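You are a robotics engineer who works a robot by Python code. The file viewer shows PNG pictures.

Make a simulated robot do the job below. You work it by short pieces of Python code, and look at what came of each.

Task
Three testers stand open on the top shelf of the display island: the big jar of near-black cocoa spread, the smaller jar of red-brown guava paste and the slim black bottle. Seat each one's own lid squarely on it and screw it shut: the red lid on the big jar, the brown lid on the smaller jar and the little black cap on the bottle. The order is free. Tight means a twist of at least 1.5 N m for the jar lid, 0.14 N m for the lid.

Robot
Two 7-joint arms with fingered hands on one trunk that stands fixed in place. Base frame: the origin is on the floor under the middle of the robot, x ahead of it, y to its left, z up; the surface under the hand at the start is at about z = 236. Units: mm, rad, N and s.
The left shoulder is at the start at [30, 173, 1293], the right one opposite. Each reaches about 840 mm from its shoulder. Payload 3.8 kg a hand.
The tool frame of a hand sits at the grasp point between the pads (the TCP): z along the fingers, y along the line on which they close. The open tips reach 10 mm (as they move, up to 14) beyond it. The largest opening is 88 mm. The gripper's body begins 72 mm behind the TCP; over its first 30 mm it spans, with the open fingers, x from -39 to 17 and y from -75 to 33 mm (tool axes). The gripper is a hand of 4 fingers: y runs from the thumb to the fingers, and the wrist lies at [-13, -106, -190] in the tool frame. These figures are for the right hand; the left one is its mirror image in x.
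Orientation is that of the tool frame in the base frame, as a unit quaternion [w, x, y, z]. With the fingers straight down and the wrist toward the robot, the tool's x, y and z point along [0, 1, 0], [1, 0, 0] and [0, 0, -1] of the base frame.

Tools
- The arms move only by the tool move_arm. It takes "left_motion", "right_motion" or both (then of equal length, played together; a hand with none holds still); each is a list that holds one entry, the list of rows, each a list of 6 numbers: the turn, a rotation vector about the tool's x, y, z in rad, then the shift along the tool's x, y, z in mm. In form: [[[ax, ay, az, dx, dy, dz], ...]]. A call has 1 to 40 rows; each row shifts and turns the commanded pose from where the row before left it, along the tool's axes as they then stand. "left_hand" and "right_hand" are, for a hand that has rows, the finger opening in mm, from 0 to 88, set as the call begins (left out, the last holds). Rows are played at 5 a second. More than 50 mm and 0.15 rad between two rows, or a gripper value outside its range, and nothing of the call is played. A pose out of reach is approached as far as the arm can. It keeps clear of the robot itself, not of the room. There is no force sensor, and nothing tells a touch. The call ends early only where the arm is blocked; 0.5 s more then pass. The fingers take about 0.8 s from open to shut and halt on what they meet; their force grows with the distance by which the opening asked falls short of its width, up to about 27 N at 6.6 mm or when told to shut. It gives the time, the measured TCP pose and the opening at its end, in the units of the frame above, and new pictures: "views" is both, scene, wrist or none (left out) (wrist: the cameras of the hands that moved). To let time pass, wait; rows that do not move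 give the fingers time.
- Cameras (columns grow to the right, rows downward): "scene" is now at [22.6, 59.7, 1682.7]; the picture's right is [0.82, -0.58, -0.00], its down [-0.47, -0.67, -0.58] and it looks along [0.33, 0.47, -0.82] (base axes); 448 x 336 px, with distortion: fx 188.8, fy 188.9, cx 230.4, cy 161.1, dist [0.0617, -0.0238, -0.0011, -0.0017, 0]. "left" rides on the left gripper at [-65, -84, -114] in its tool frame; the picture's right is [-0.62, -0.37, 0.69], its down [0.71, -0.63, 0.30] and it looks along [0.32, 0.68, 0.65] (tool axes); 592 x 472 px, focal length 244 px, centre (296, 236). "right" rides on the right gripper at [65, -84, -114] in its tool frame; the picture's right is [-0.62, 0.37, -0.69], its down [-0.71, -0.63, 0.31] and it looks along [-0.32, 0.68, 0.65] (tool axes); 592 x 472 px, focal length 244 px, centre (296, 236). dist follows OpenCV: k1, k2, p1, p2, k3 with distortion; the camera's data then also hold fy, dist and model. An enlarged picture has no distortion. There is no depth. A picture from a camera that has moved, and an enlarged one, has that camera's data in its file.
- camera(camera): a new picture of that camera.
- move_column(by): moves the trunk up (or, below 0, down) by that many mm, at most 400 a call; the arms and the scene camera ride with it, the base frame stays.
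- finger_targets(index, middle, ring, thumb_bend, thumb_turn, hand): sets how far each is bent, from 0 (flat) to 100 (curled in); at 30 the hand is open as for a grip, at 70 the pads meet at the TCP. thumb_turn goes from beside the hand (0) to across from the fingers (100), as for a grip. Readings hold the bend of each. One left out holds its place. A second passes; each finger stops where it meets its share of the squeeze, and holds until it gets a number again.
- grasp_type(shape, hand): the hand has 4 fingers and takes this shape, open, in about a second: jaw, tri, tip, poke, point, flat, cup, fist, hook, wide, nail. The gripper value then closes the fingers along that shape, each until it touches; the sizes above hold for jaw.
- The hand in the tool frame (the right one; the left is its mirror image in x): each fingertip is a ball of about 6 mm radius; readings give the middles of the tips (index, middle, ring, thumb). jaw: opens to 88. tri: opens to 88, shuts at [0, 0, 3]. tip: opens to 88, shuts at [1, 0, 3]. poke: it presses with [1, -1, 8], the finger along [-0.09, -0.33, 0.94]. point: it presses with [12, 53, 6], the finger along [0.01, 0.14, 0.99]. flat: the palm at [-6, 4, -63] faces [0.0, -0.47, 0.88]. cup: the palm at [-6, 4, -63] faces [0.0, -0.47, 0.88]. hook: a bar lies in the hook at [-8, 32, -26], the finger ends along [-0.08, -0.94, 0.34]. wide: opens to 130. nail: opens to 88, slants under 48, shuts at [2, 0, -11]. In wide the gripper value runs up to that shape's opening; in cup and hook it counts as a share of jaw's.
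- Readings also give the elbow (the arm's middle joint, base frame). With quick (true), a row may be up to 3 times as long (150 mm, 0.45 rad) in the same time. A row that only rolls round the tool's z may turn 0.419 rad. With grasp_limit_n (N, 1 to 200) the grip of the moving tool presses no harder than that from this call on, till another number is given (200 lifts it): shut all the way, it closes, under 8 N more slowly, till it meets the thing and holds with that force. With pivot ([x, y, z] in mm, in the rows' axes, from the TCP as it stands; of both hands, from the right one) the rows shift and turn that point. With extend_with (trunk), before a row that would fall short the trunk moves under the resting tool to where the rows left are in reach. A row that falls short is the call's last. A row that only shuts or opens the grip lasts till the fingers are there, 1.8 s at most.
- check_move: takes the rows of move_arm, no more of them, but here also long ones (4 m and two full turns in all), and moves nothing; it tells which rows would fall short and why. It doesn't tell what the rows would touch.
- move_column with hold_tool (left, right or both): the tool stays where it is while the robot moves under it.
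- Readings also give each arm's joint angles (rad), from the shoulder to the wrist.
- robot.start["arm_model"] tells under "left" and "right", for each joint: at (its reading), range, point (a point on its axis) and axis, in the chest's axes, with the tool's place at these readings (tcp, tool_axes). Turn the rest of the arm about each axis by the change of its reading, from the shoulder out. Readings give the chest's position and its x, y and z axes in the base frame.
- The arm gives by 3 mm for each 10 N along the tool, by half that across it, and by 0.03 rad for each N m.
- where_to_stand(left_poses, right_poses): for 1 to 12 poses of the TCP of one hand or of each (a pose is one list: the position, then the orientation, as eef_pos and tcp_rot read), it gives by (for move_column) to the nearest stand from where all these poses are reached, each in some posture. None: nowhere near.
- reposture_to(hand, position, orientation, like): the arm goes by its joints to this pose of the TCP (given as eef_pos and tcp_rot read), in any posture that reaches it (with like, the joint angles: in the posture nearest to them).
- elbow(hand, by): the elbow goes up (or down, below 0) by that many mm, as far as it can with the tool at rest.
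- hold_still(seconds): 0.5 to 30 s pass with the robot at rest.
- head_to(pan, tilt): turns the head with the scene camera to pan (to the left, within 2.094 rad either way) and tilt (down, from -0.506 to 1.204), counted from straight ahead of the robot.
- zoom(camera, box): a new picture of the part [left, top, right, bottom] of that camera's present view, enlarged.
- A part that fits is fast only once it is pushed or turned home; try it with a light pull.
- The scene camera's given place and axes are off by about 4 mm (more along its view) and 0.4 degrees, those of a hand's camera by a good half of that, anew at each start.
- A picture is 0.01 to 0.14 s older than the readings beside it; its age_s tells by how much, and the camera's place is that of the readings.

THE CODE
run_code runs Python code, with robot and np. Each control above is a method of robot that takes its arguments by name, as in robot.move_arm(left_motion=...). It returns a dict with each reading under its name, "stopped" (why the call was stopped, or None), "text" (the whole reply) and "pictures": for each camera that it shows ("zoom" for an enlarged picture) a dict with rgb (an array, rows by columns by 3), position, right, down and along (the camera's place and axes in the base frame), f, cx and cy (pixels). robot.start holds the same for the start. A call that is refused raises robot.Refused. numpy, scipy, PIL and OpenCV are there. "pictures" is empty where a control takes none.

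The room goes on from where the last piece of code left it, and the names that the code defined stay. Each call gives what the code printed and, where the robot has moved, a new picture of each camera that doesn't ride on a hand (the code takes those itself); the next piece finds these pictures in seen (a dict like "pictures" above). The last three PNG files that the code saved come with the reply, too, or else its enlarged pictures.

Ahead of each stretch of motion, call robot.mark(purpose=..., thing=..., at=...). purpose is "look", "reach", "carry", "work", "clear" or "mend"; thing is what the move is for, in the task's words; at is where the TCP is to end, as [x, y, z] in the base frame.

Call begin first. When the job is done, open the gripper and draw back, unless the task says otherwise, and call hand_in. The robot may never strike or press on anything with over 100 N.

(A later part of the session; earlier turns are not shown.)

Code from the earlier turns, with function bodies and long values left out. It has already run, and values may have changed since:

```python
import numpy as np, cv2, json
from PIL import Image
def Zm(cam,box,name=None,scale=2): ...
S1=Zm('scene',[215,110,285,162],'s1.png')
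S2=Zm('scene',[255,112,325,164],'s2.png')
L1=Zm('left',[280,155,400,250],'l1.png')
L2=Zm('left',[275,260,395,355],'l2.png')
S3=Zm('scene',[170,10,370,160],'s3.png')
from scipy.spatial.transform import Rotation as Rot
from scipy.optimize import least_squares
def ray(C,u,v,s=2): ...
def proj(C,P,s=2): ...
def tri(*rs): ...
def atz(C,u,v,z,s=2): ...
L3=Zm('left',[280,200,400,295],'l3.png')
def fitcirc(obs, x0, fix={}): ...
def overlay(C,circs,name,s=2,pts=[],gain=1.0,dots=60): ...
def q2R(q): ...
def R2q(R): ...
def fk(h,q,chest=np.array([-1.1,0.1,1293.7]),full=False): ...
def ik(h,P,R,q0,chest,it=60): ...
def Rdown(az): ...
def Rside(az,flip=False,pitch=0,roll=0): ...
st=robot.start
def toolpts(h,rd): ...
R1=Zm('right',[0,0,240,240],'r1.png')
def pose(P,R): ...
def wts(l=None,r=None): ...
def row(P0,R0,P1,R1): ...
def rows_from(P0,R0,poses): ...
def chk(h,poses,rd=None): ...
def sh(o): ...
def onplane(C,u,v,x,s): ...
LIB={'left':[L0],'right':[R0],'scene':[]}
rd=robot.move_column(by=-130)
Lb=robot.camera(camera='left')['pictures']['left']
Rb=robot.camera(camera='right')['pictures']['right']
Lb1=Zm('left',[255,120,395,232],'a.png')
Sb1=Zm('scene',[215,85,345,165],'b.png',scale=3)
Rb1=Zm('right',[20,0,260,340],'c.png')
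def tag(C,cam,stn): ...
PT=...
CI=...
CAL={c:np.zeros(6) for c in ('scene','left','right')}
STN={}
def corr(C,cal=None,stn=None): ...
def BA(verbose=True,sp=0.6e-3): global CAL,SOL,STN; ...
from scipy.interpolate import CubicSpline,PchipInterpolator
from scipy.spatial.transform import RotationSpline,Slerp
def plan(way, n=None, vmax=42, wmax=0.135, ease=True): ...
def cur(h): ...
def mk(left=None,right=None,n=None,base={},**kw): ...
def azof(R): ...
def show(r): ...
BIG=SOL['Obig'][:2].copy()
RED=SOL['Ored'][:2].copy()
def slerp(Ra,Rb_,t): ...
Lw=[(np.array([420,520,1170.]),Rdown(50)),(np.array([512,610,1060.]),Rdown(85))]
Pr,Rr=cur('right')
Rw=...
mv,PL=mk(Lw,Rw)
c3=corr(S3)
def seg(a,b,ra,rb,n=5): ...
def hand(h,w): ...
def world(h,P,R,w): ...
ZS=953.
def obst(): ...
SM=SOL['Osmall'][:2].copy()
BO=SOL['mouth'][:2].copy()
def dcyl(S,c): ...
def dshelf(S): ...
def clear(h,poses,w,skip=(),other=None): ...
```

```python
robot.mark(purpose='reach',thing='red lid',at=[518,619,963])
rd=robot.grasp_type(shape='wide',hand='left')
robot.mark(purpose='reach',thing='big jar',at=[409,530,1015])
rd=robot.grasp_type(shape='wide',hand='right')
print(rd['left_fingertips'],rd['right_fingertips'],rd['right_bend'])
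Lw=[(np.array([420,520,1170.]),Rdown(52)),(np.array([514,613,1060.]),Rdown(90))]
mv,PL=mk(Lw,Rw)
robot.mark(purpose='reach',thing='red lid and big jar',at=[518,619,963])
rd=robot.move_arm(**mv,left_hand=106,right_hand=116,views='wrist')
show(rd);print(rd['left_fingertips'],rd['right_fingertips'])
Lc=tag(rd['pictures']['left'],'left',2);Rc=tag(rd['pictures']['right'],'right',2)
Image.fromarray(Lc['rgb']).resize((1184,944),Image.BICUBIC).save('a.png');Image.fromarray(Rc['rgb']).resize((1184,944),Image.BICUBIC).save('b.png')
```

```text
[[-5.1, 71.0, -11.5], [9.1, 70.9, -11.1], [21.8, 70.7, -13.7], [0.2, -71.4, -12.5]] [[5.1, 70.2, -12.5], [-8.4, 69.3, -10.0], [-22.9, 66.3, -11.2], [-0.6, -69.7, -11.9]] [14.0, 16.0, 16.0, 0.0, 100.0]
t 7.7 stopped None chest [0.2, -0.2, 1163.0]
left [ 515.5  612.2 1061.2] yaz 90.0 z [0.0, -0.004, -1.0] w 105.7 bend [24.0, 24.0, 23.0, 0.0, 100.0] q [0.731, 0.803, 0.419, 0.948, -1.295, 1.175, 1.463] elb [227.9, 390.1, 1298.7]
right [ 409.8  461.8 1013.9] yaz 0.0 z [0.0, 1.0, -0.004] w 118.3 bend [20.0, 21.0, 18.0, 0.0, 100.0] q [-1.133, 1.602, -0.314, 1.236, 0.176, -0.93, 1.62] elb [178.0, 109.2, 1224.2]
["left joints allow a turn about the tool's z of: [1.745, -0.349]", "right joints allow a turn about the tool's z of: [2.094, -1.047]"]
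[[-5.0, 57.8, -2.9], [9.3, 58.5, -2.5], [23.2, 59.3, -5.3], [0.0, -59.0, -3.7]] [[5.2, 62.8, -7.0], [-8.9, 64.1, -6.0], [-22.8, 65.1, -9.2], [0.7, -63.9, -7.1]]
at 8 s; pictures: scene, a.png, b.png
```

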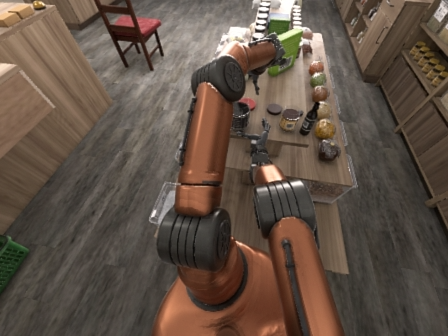

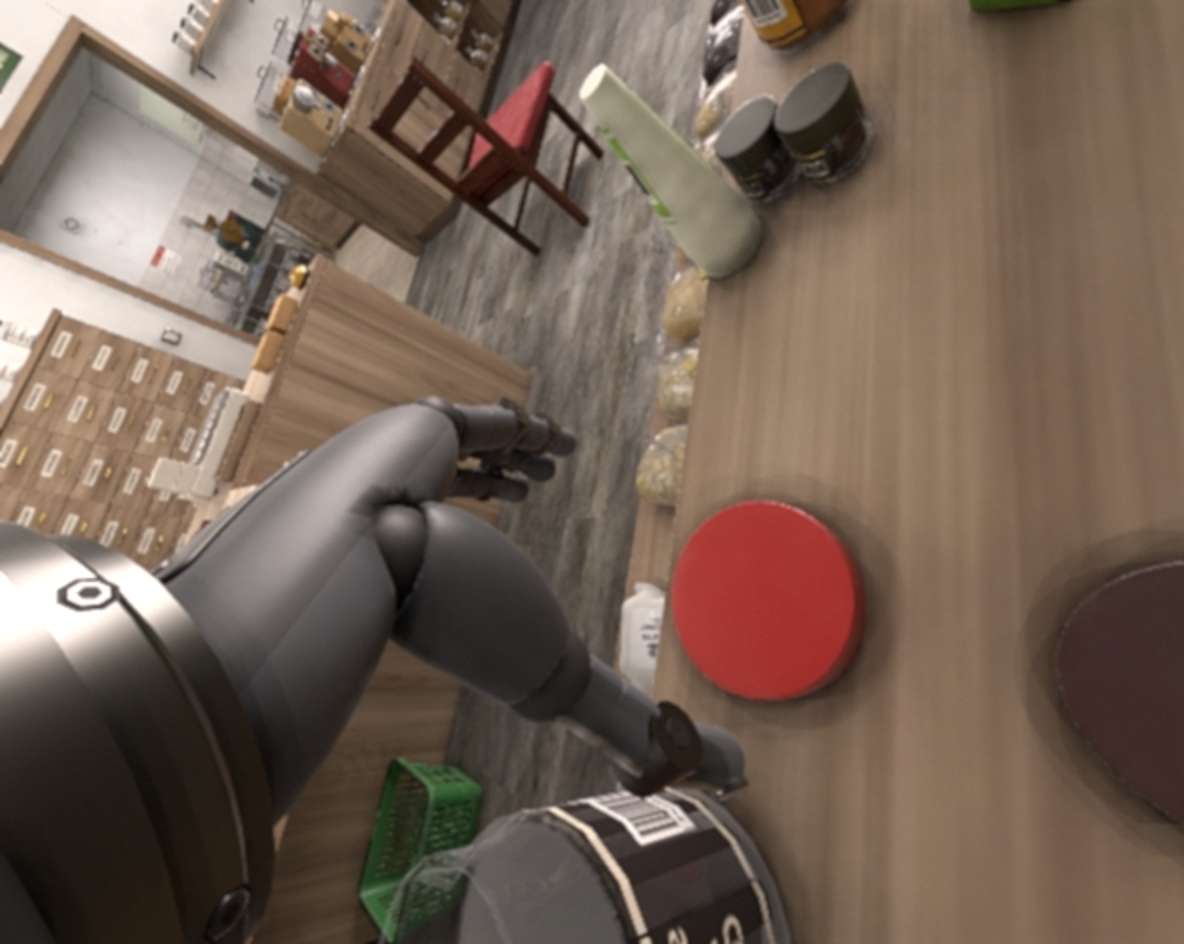

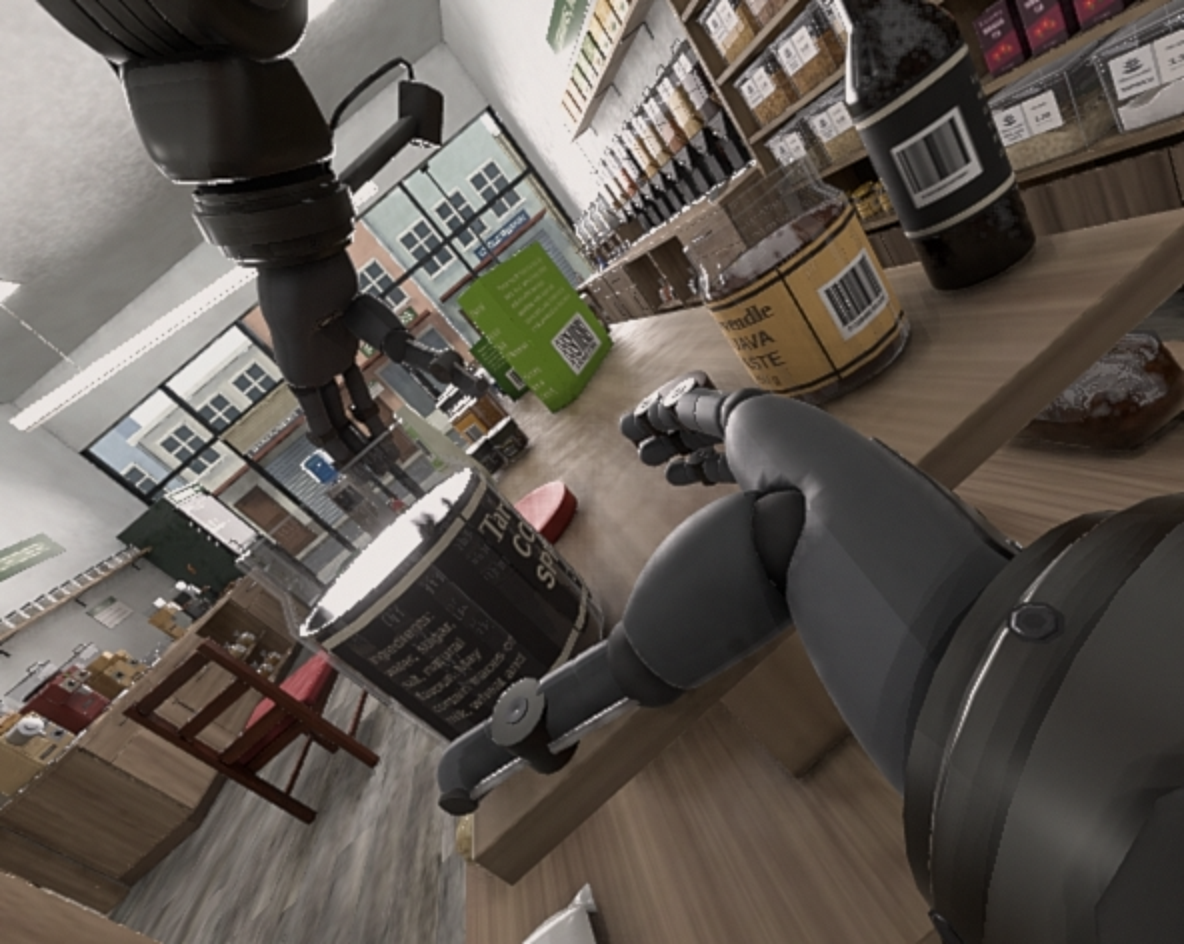

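```python
Lc1=tag(Zm('left',[315,235,455,365],'a.png'),'left',2)
Rc1=tag(Zm('right',[105,190,315,385],'b.png'),'right',2)
Rc2=tag(Zm('right',[330,0,592,210],'c.png'),'right',2)
```

```text
at 8 s; pictures: a.png, b.png, c.png
```

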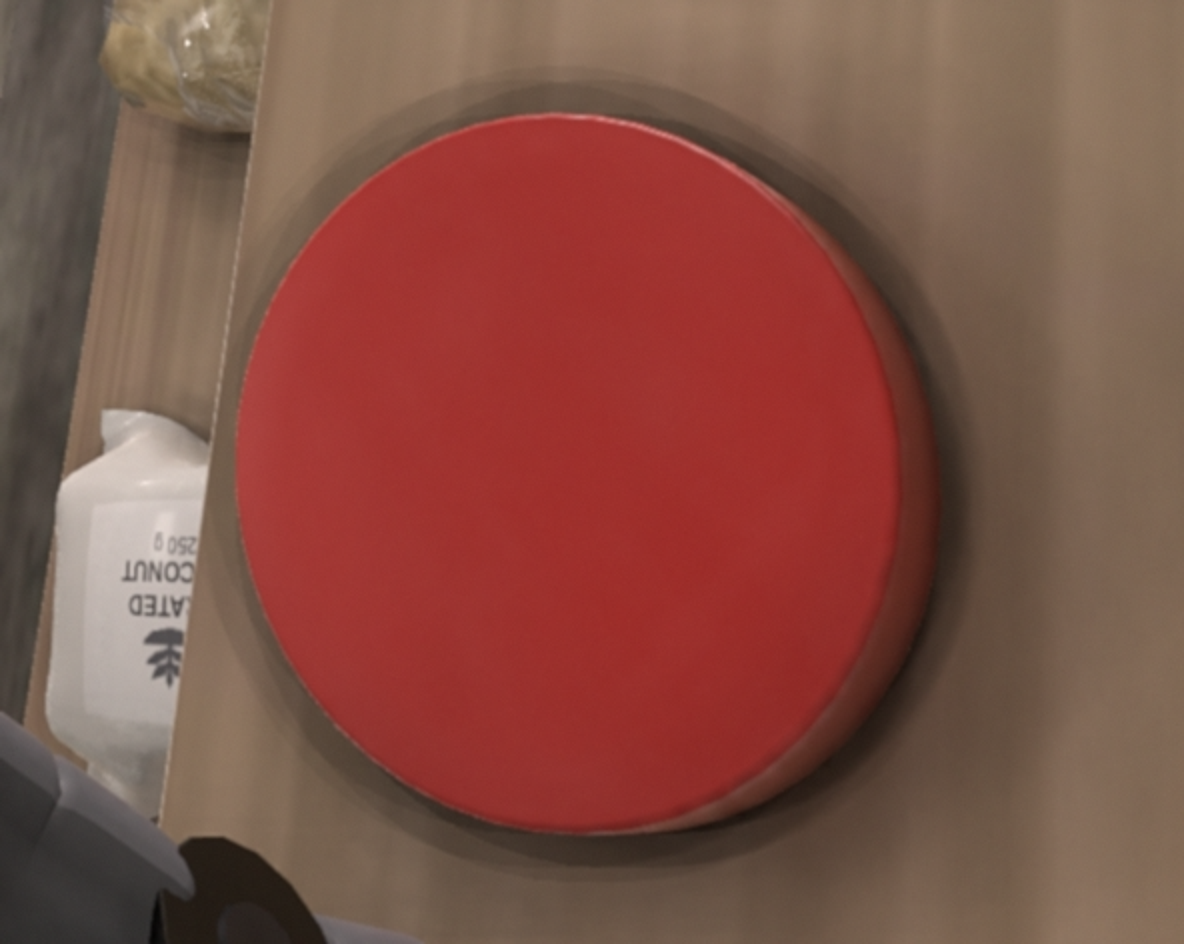

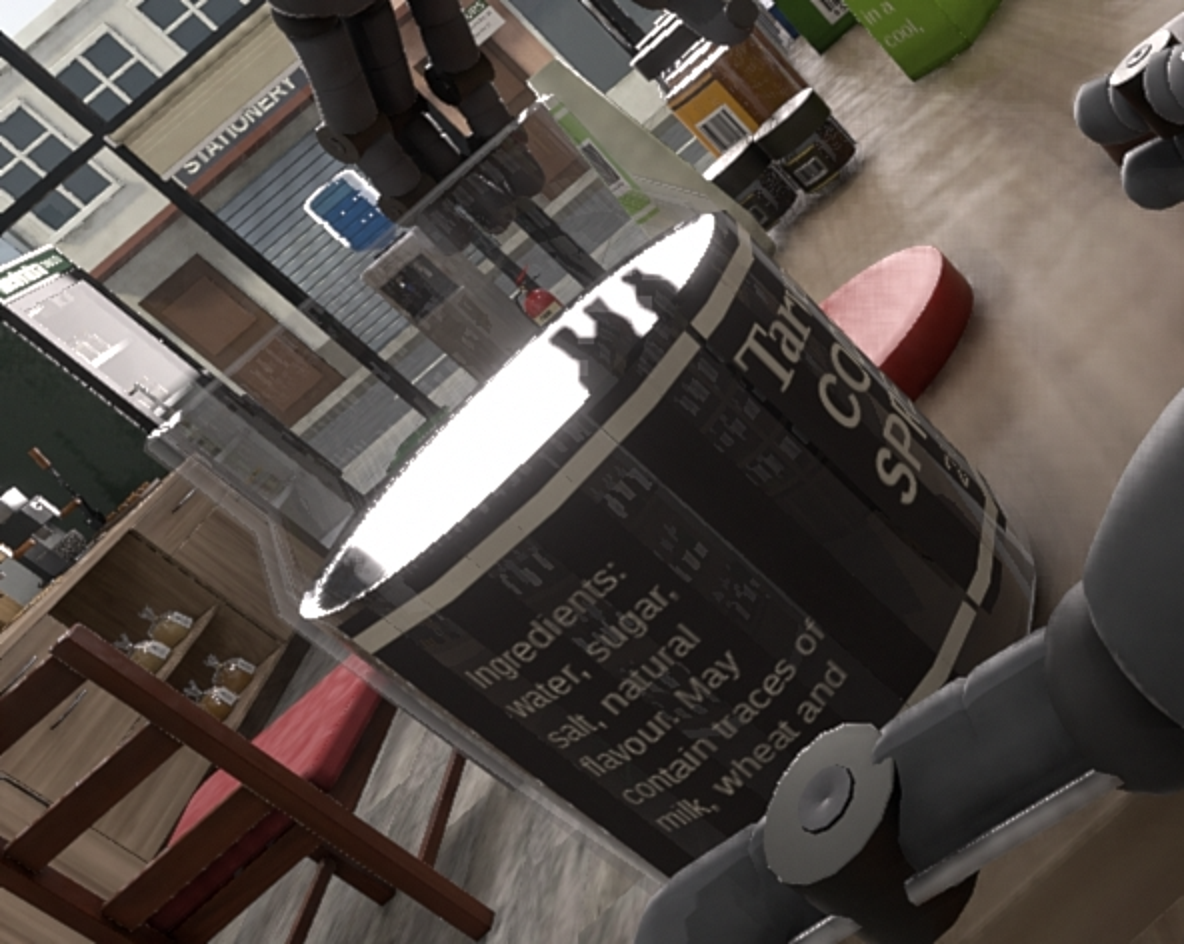

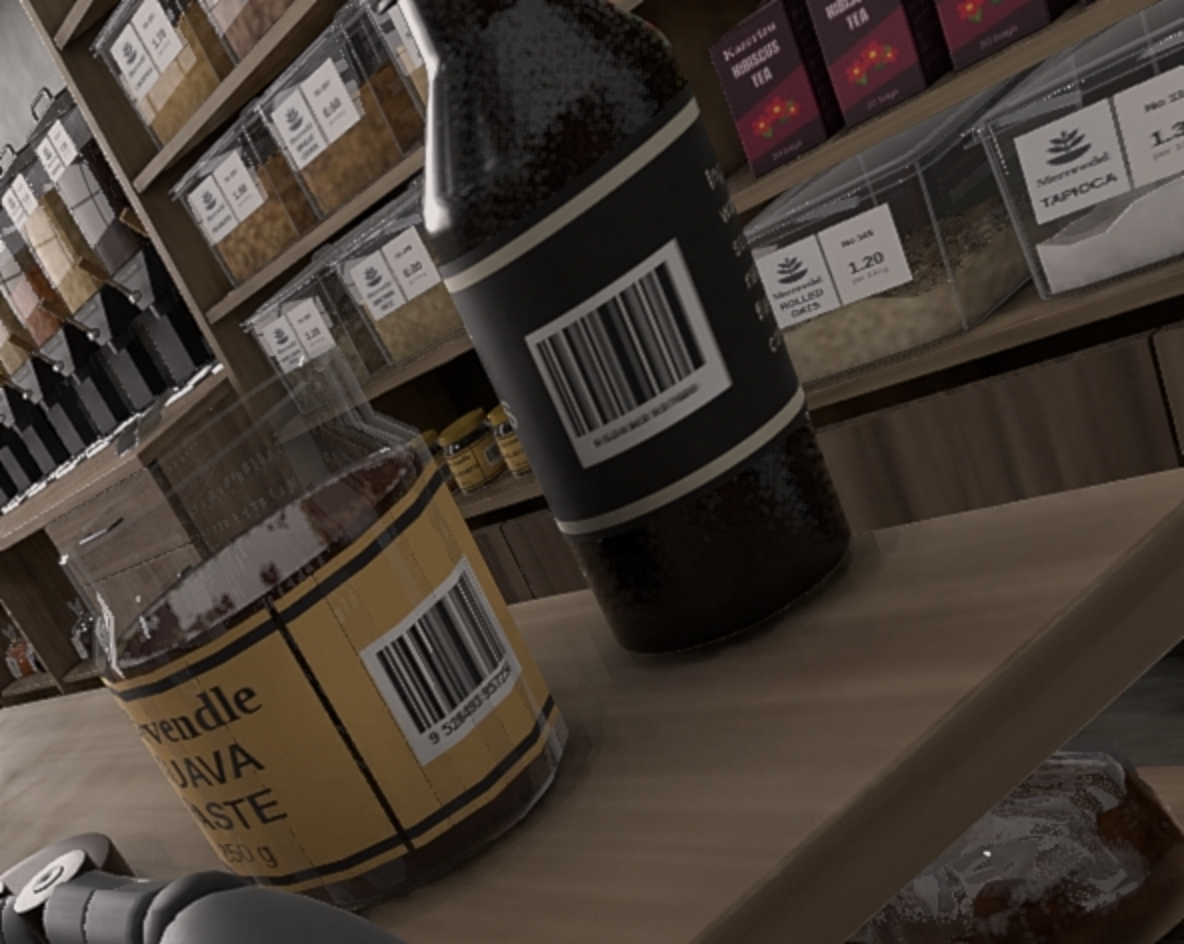

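```python
Lc2=tag(Zm('left',[180,370,410,472],'a.png'),'left',2)
Sc1=tag(Zm('scene',[220,90,330,145],'b.png',scale=3),'scene',2)
Rc3=tag(Zm('right',[200,380,300,460],'c.png'),'right',2)
```

```text
at 8 s; pictures: a.png, b.png, c.png
```

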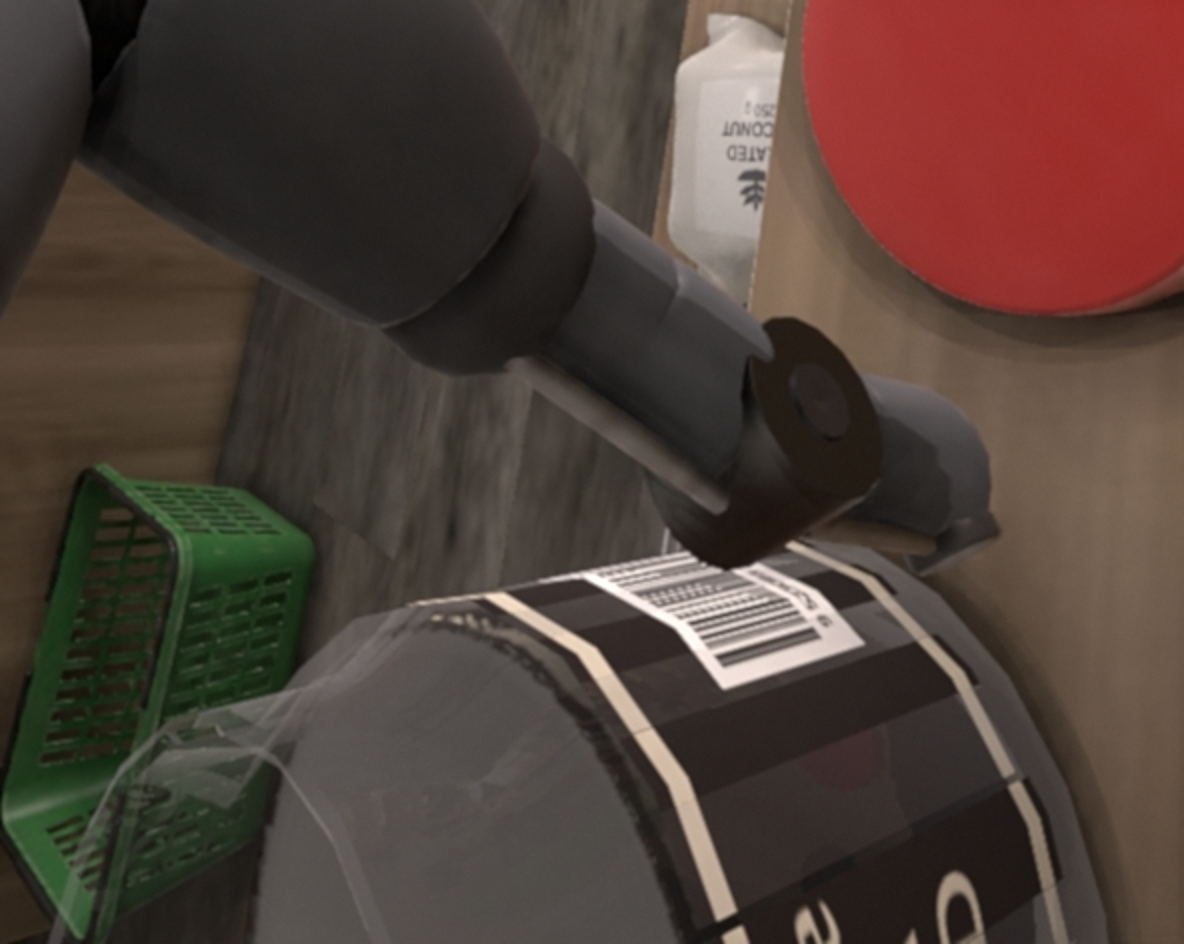

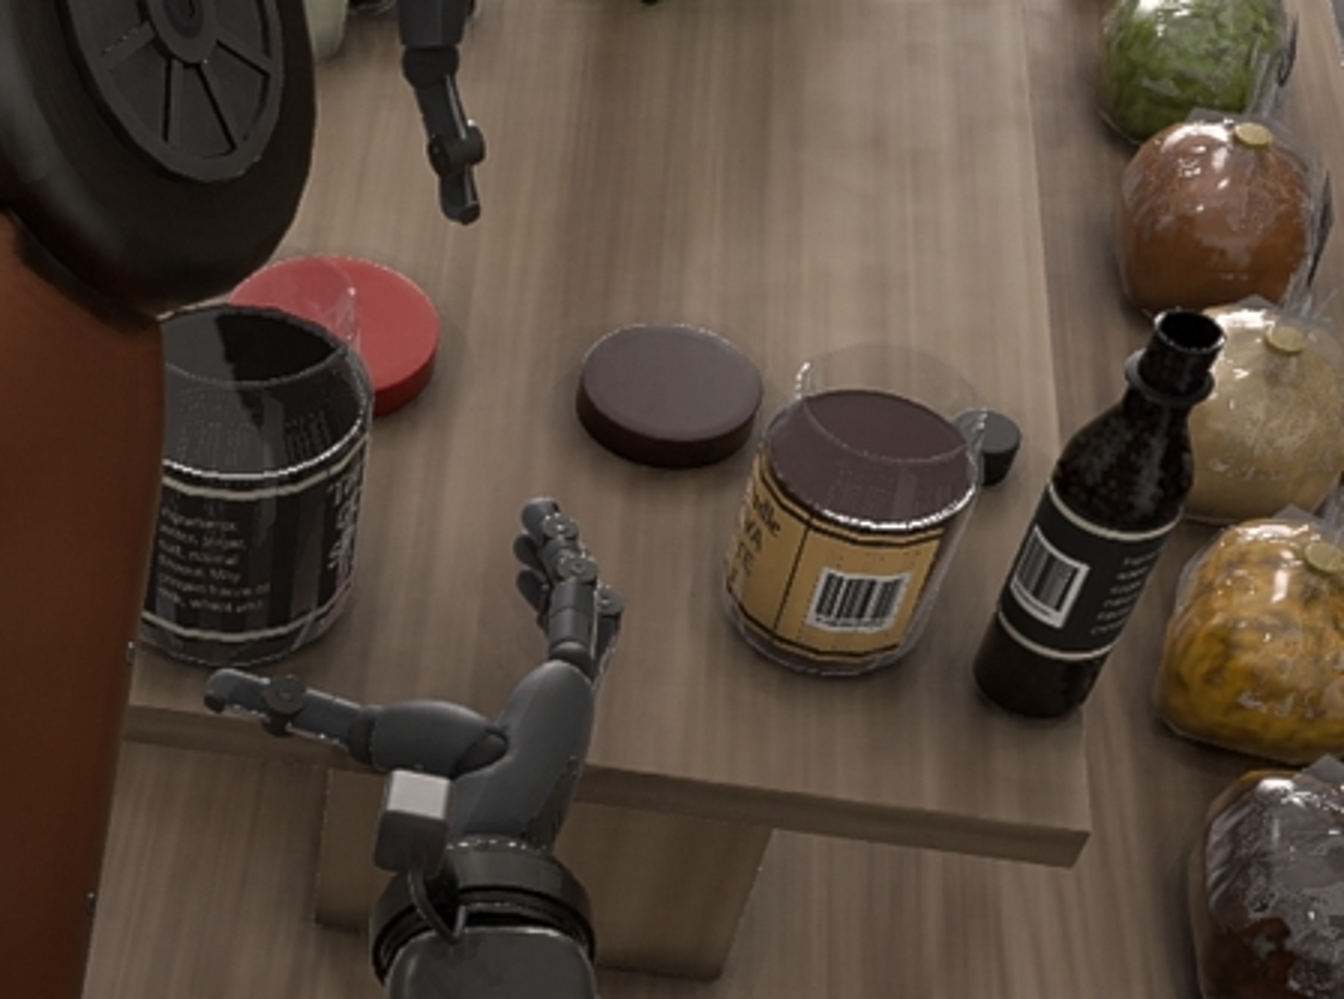

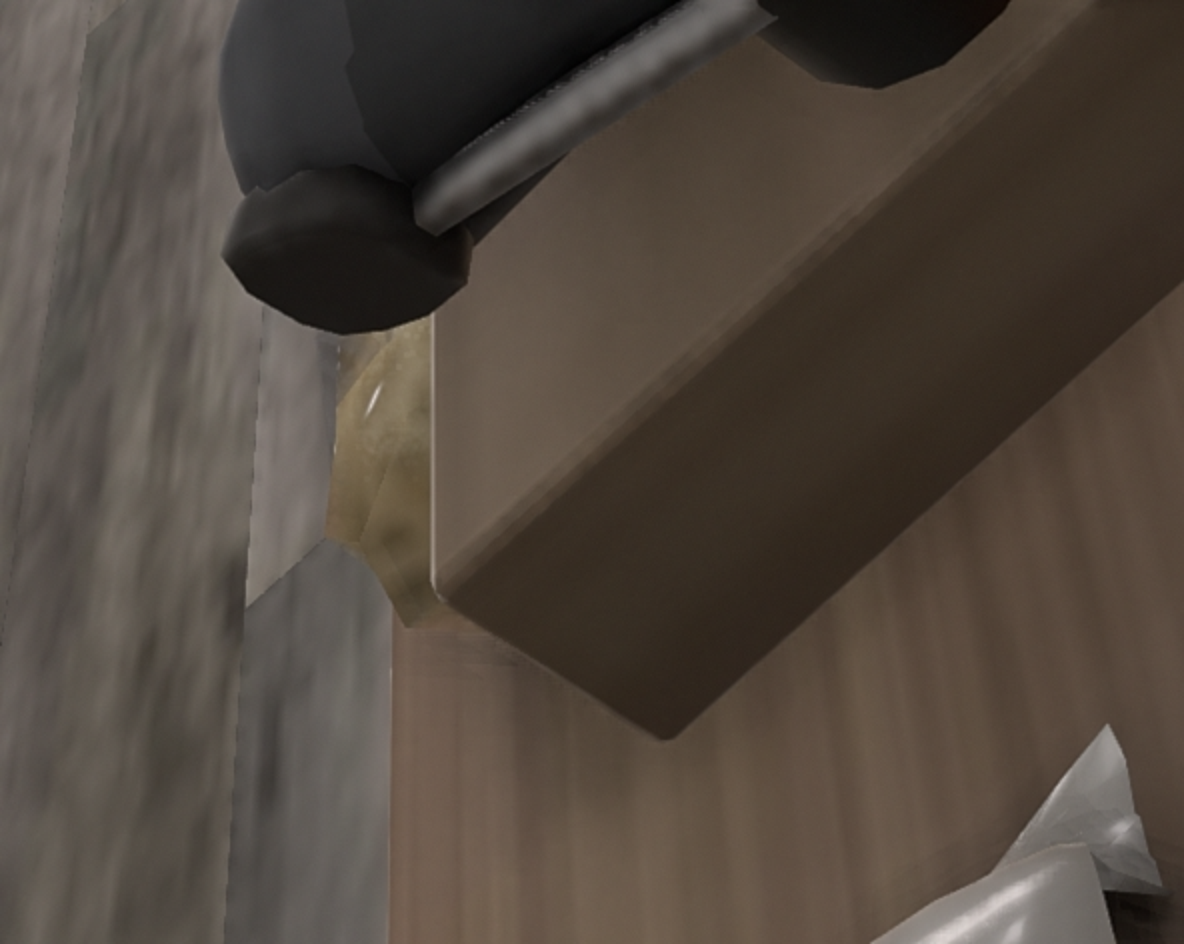

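```python
Sc1['stn']=1
PT['cL'].append((Rc3,432,594,2))
PT['cR'].append((Sc1,1089,831,3));PT['mouth'].append((Sc1,1190,331,3));PT['brown'].append((Sc1,672,381,3))
PT['sTL']=[(Rc2,361,653,2),(Lb1,470,665,2),(Sc1,821,571,3),(L1,667,661,2)]
PT['sBL']=[(Rc2,424,767,2),(Lb1,541,713,2),(Sc1,806,622,3),(L1,725,703,2)]
PT['bTL']=[(Rc2,525,338,2),(Lb1,423,391,2),(Sc1,1035,523,3),(L1,617,386,2)]
PT['bTR']=[(Rc2,676,237,2),(Lb1,491,311,2),(Sc1,1090,566,3),(L1,688,312,2)]
PT['bBL']=[(Rc2,585,468,2),(Lb1,499,448,2),(Sc1,1010,585,3),(L1,683,434,2)]
PT['bBR']=[(Rc2,733,384,2),(Lb1,566,369,2),(Sc1,1061,628,3),(L1,753,361,2)]
CI['big']['obs']+=[(Lc2,[(120,775),(160,730),(260,755),(335,840),(375,925),(75,870)],2),(Sc1,[(355,295),(250,383),(320,370),(300,252)],3),(Rc1,[(147,440),(548,96)],2)]
CI['small']['obs']+=[(Sc1,[(797,385),(880,343),(985,420),(900,460),(830,440)],3),(Rc2,[(60,560),(335,348)],2)]
CI['red']['obs']+=[(Lc1,[(237,470),(560,113),(900,480),(560,832),(330,215),(790,215),(810,720),(320,705)],2),(Rc1,[(935,250),(880,258),(900,345)],2),(Sc1,[(438,325),(340,257),(250,275),(390,385)],3)]
BA()
b=SOL['Obig'];r_=SOL['Ored'];ZS=(SOL['cL'][2]+SOL['cR'][2])/2
cs=[b,r_,np.r_[r_[:2],ZS,r_[3]],np.r_[b[:2],ZS+4,44],np.r_[b[:2],1044,44]]
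overlay(corr(Rc1),cs,'a.png',gain=1.3,dots=90);overlay(corr(Lc2),cs,'b.png',dots=90);overlay(corr(Lc1),cs,'c.png')
```

```text
scene [-3.19  4.72 -4.66  2.5  -1.63  6.6 ] +- [1.77 1.75 1.69 1.51 1.57 1.93]
left [ 0.79 -0.57  3.13  0.01 -2.05 -0.78] +- [1.69 1.54 1.72 1.05 1.01 1.02]
right [ 1.34  0.25 -0.61  0.59 -0.16 -1.29] +- [1.94 2.11 1.73 1.12 0.97 0.9 ]
beige [1157.01  548.55  719.26] +- [5.24 2.26 4.06] rms 0.5
yellow [1034.26  425.23  720.4 ] +- [4.06 1.62 3.64] rms 0.4
dark [908.1  299.15 719.88] +- [3.04 1.27 3.28] rms 0.4
cR [574.7  281.86 959.35] +- [1.42 0.95 1.66] rms 0.3
cL [341.04 517.14 958.46] +- [0.75 0.91 1.43] rms 0.5
mouth [ 608.68  339.84 1107.23] +- [1.47 0.86 1.3 ] rms 0.8
cap [675.76 427.67 974.84] +- [2.5  1.26 2.54] rms 0.9
brown [600.48 515.22 974.55] +- [2.22 1.56 2.53] rms 0.8
sTL [ 544.13  390.25 1008.86] +- [1.19 0.8  1.32] rms 1.8
sBL [544.69 390.73 982.74] +- [1.23 0.82 1.4 ] rms 0.5
bTL [ 593.06  352.26 1031.33] +- [1.28 0.82 1.28] rms 0.4
bTR [ 591.53  328.94 1031.53] +- [1.29 0.84 1.28] rms 0.6
bBL [ 592.51  352.1  1004.5 ] +- [1.34 0.84 1.36] rms 0.7
bBR [ 591.55  328.88 1004.42] +- [1.33 0.86 1.35] rms 0.4
O big [ 411.18  538.78 1076.63   37.38] +- [0.76 0.63 1.19 0.22] rms 1.5
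O small [ 575.88  407.04 1051.58   29.67] +- [1.53 0.84 1.53 0.19] rms 1.0
O red [518.18 615.23 973.25  41.28] +- [0.9  0.72 1.49 0.25] rms 0.5
at 8 s; pictures: a.png, b.png, c.png
```

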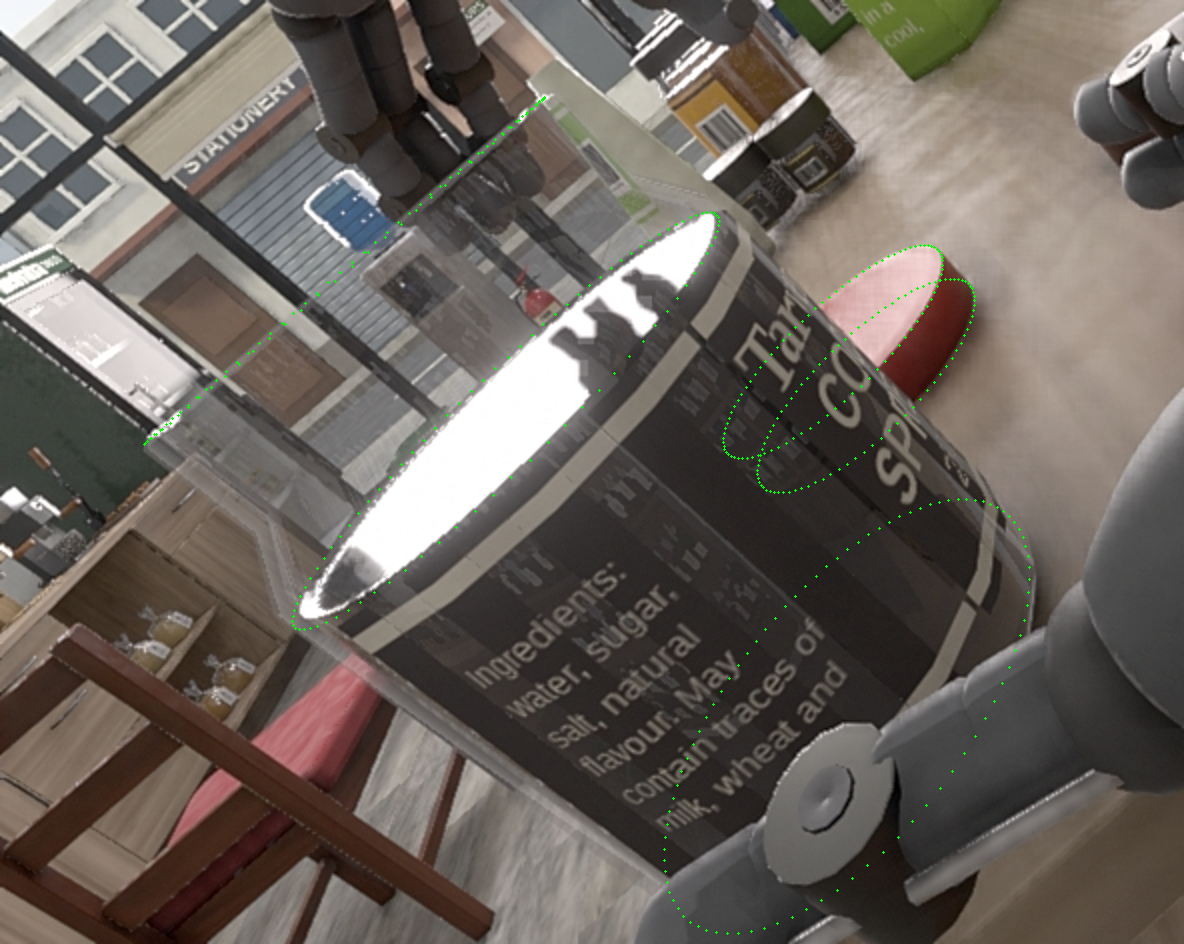

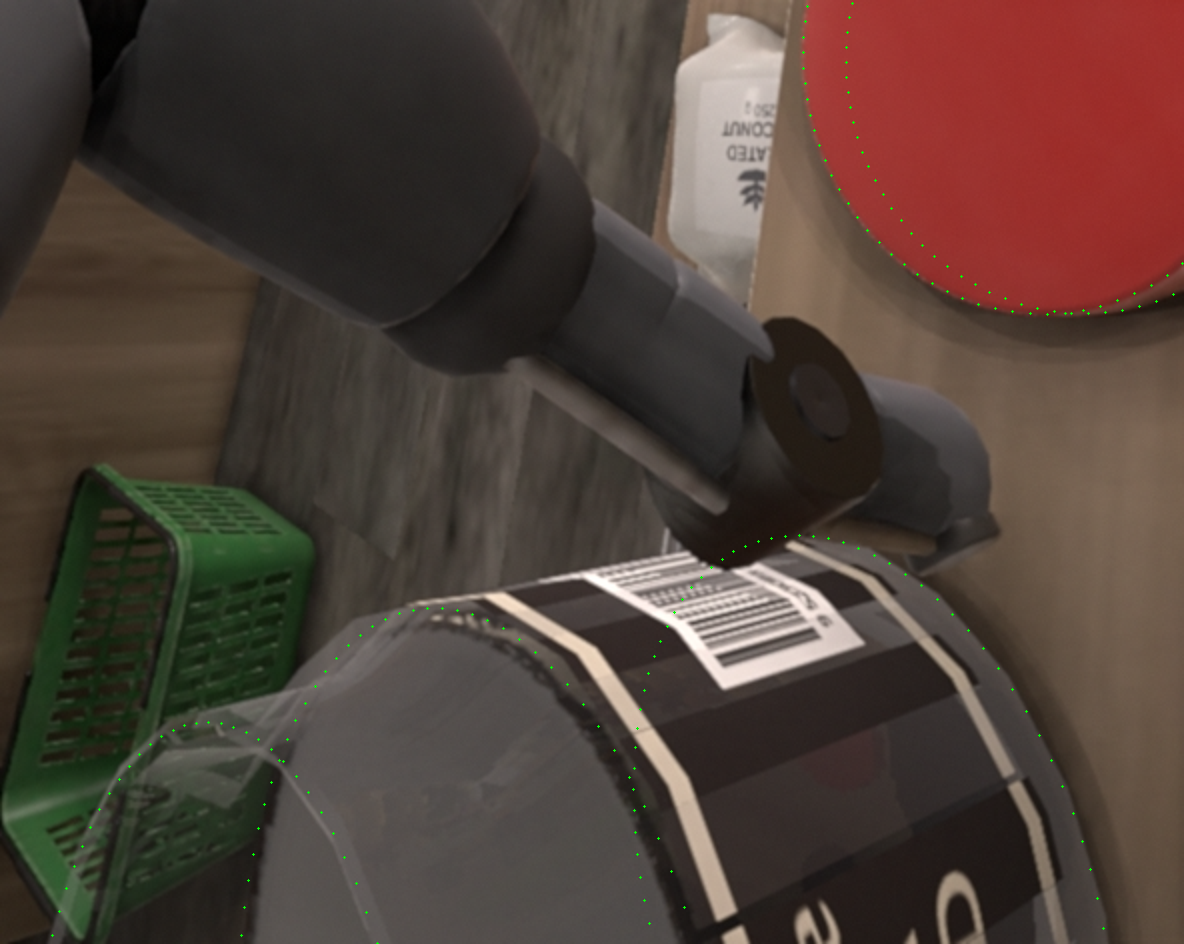

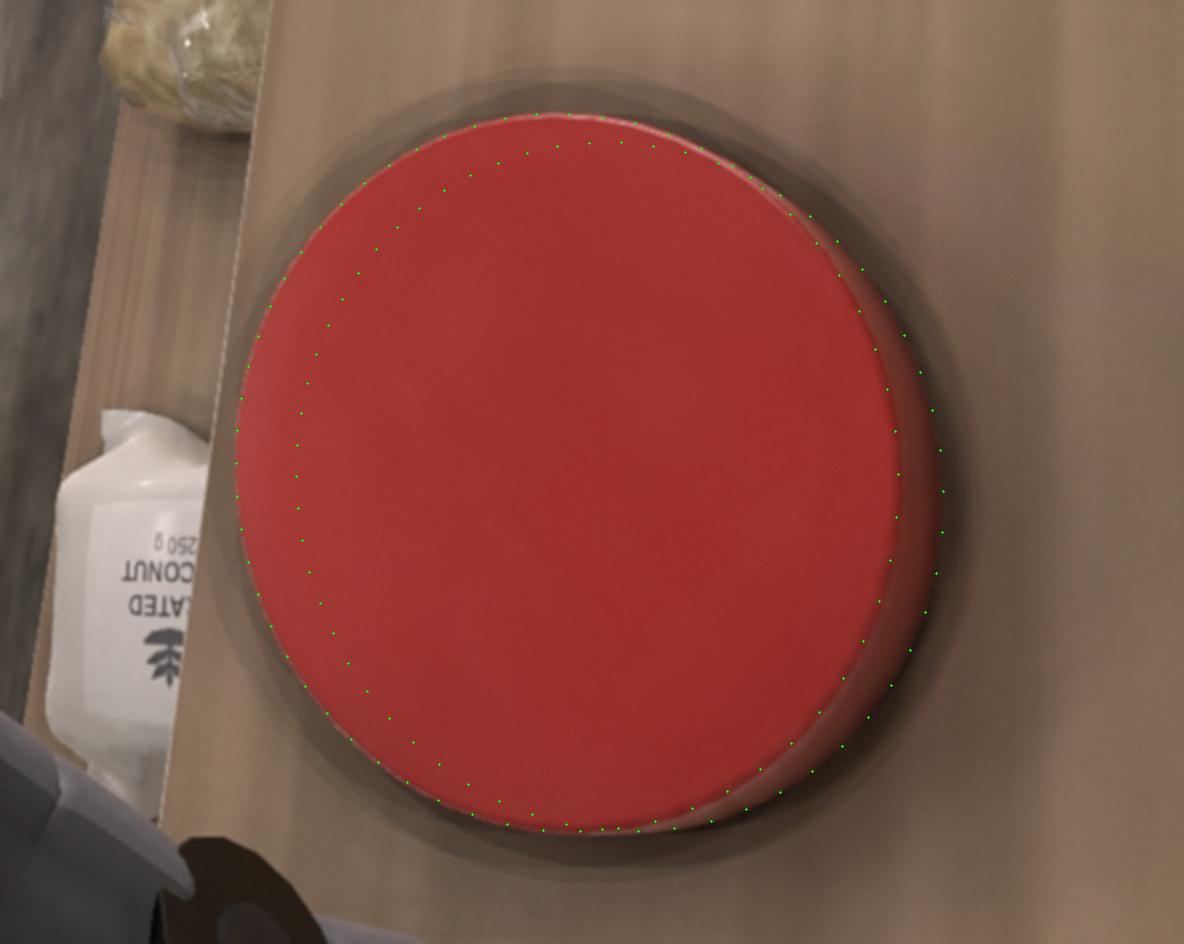

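```python
BIG=SOL['Obig'][:2].copy();RED=SOL['Ored'][:2].copy();SM=SOL['Osmall'][:2].copy();BO=SOL['mouth'][:2].copy();CAP=SOL['cap'][:2].copy();BROWN=SOL['brown'][:2].copy()
def obst():
    return {'big':[(*BIG,45,ZS,1056),(*BIG,BIGR,ZS,BIGZ)],'small':[(*SM,37.5,ZS,1033),(*SM,SMR,ZS,SMZ)],'bottle':[(*BO,22,ZS,1068),(*BO,14,ZS,1094),(*BO,11,ZS,1108)]}
BIGR,BIGZ,SMR,SMZ=38,1077,30.5,1052
Rl=Rdown(90);Pl=np.r_[RED,ZS+10.7]-4.5*Rl[:,0]
Rr=Rside(90);Pr=np.r_[BIG,1012]-11*Rr[:,2]
Lw=[(Pl+[0,0,35],Rl),(Pl,Rl)];Rw=[(Pr-25*Rr[:,2],Rr),(Pr,Rr)]
mv,PL=mk(Lw,Rw,n=5)
print(clear('left',PL['left'],106,other=PL['right']),clear('right',PL['right'],116));print(robot.check_move(**mv)['text'])
robot.mark(purpose='reach',thing='red lid and big jar',at=Pl.tolist())
rd=robot.move_arm(**mv,views='wrist');show(rd)
Ld=tag(Zm('left',[220,170,450,430],'a.png'),'left',3);Rd=tag(rd['pictures']['right'],'right',3)
Image.fromarray(Rd['rgb']).resize((1184,944),Image.BICUBIC).save('b.png')
Sd=tag(Zm('scene',[215,90,305,157],'c.png'),'scene',3)
```

```text
{'big': (28.9, 'wrist', 4), 'small': (75.1, 'wrist', 4), 'bottle': (126.3, 'wrist', 4), 'shelf': (0.7, 'fing', 4), 'other': (49.9, 'thumb', 4)} {'big': (7.7, 'thumb', 4), 'small': (74.4, 'fing', 0), 'bottle': (150.2, 'fing', 0), 'shelf': (13.5, 'palm', 4)}
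every row is in reach
left fingertips at the last pose, as now bent (base frame): [[526.0, 674.0, 972.0], [512.0, 675.0, 971.0], [498.0, 676.0, 974.0], [522.0, 557.0, 973.0]]
right fingertips at the last pose, as now bent (base frame): [[473.0, 520.0, 1018.0], [474.0, 521.0, 1004.0], [475.0, 518.0, 990.0], [346.0, 520.0, 1013.0]]
t 9.0 stopped None chest [0.3, 0.0, 1163.0]
left [520.8 614.5 968.7] yaz 89.9 z [0.004, 0.004, -1.0] w 105.7 bend [24.0, 24.0, 23.0, 0.0, 100.0] q [0.735, 0.944, 0.333, 0.956, -1.353, 1.037, 1.59] elb [246.8, 399.4, 1251.3]
right [ 409.2  526.6 1011.5] yaz -0.1 z [0.001, 1.0, 0.009] w 118.3 bend [20.0, 21.0, 18.0, 0.0, 100.0] q [-1.115, 1.796, -0.276, 0.771, 0.302, -0.686, 1.464] elb [173.6, 118.6, 1158.4]
["left joints allow a turn about the tool's z of: [1.745, -0.349]", "right joints allow a turn about the tool's z of: [1.396, -0.349]"]
at 9 s; pictures: scene, a.png, b.png, c.png
```

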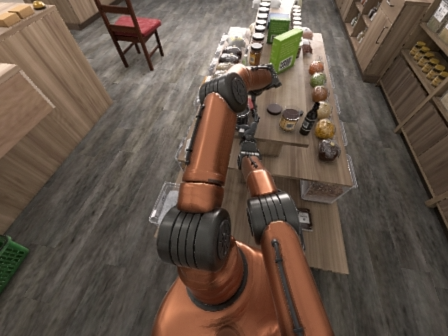

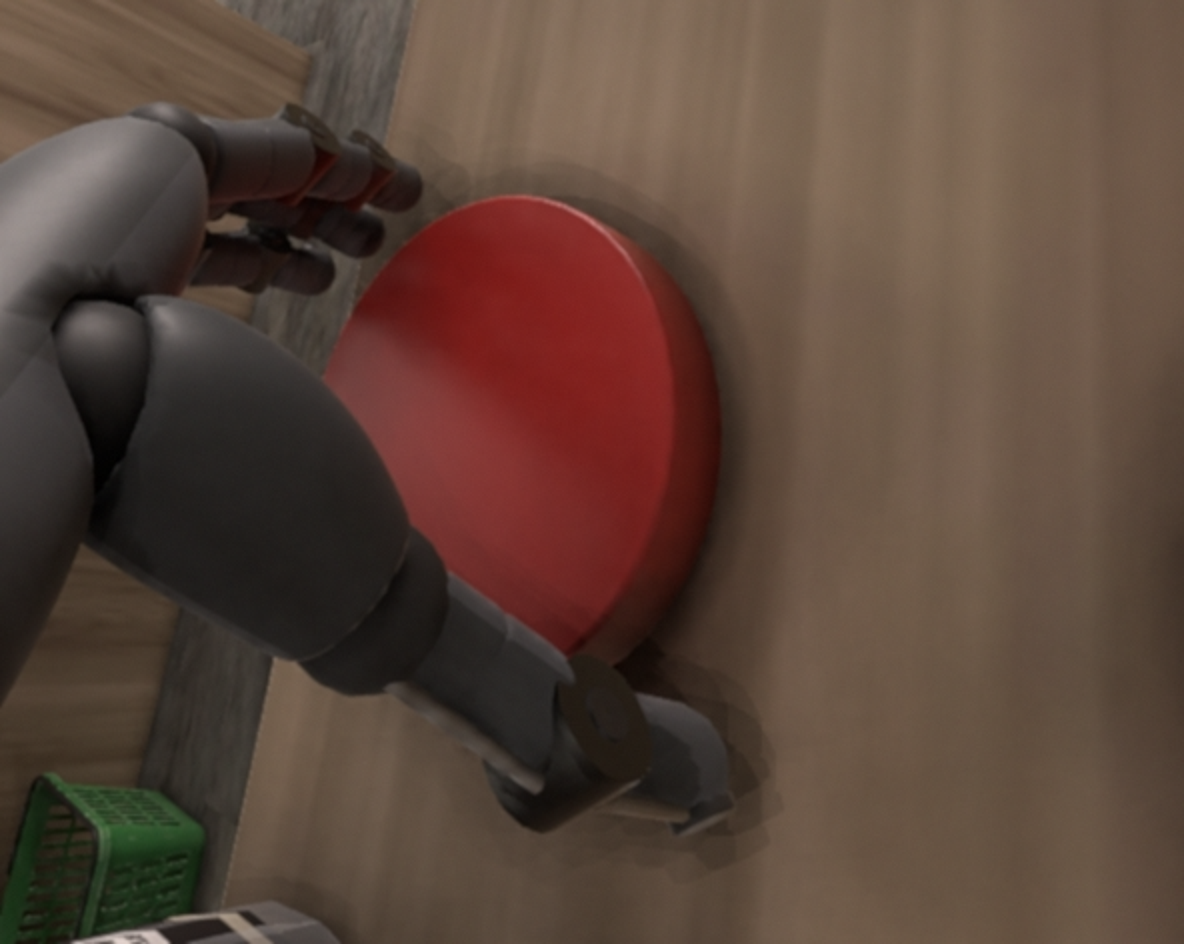

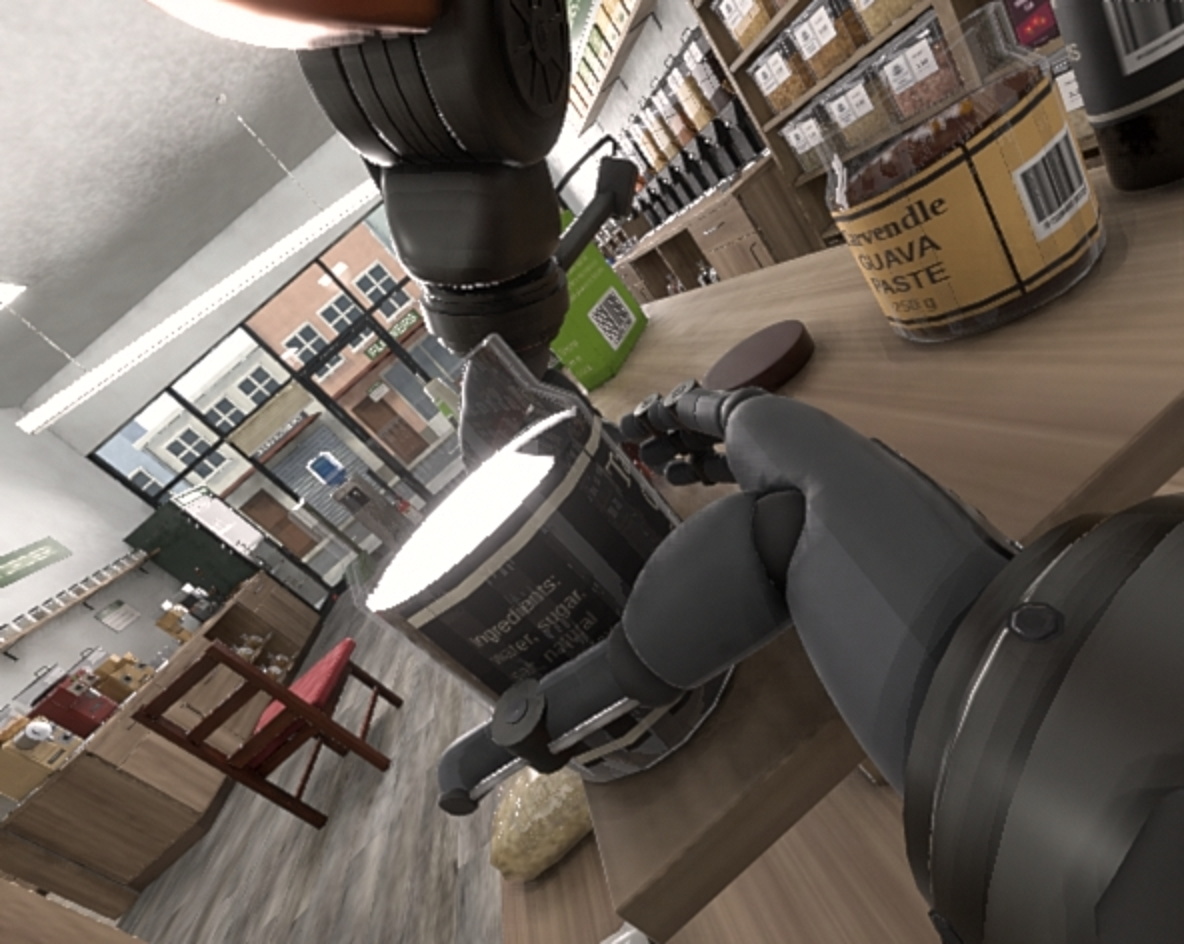

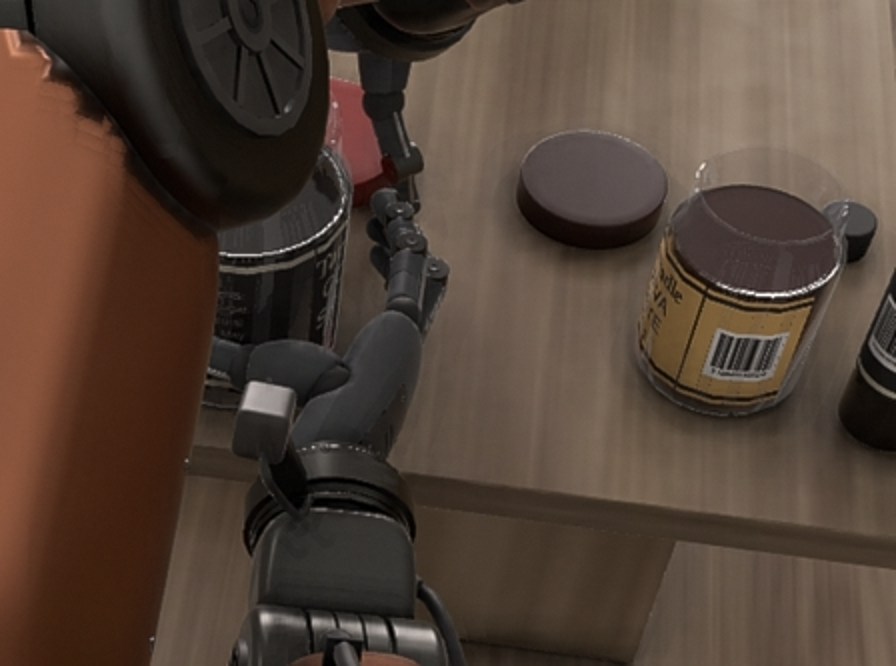

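```python
CI['red']['obs'].append((Ld,[(520,195),(674,400),(640,565),(612,237),(350,315),(420,230),(590,635)],2))
Rd1=tag(Zm('right',[130,150,370,400]),'right',3)
Rd2=tag(Zm('right',[340,0,592,210],'c.png'),'right',3)
PT['cL'].append((Rd,619,915,2))
BA(False)
for k in ('Obig','Ored','cL','cR'): print(k,SOL[k])
print(STN[('left',3)],STN[('right',3)],STN[('left',2)],STN[('right',2)])
def intool(h,C,p,r=None):
    # base point p -> tool frame, using the corrected station pose of camera C
    P,R=toolpts(h,r or rd);A=corr(C,stn={});B=corr(C)
    Ma=np.stack([A['right'],A['down'],A['along']],1);Mb=np.stack([B['right'],B['down'],B['along']],1)
    return R.T@(A['position']+Ma@(Mb.T@(p-B['position']))-P)
print(intool('left',Ld,SOL['Ored'][:3]),intool('right',Rd,SOL['Obig'][:3]))
b=SOL['Obig'];r_=SOL['Ored']
cs=[b,r_,np.r_[r_[:2],ZS,r_[3]],np.r_[b[:2],ZS+4,44],np.r_[b[:2],1044,44]]
P,R=cur('left');overlay(corr(Ld,stn={}),cs[1:3],'a.png',pts=[P+R@np.array(p) for p in rd['left_fingertips']],gain=1.3)
P,R=cur('right');overlay(corr(Rd1),cs,'b.png',pts=[P+R@np.array(p) for p in rd['right_fingertips']],gain=1.3)
```

```text
Obig [ 411.26  538.9  1076.59   37.38]
Ored [518.26 615.33 973.28  41.28]
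cL [341.12 517.25 958.5 ]
cR [574.67 281.99 959.34]
[-0.23  0.06  0.03  0.01  0.33  0.07] [-0.12 -0.12  0.12 -0.28  0.14 -0.12] [ 0.16 -0.03 -0.22  0.13 -0.21  0.25] [ 0.15  0.48 -0.6   0.35 -0.06  0.15]
[ 2.25  1.04 -4.75] [64.87  2.27 12.71]
at 9 s; pictures: c.png, a.png, b.png
```

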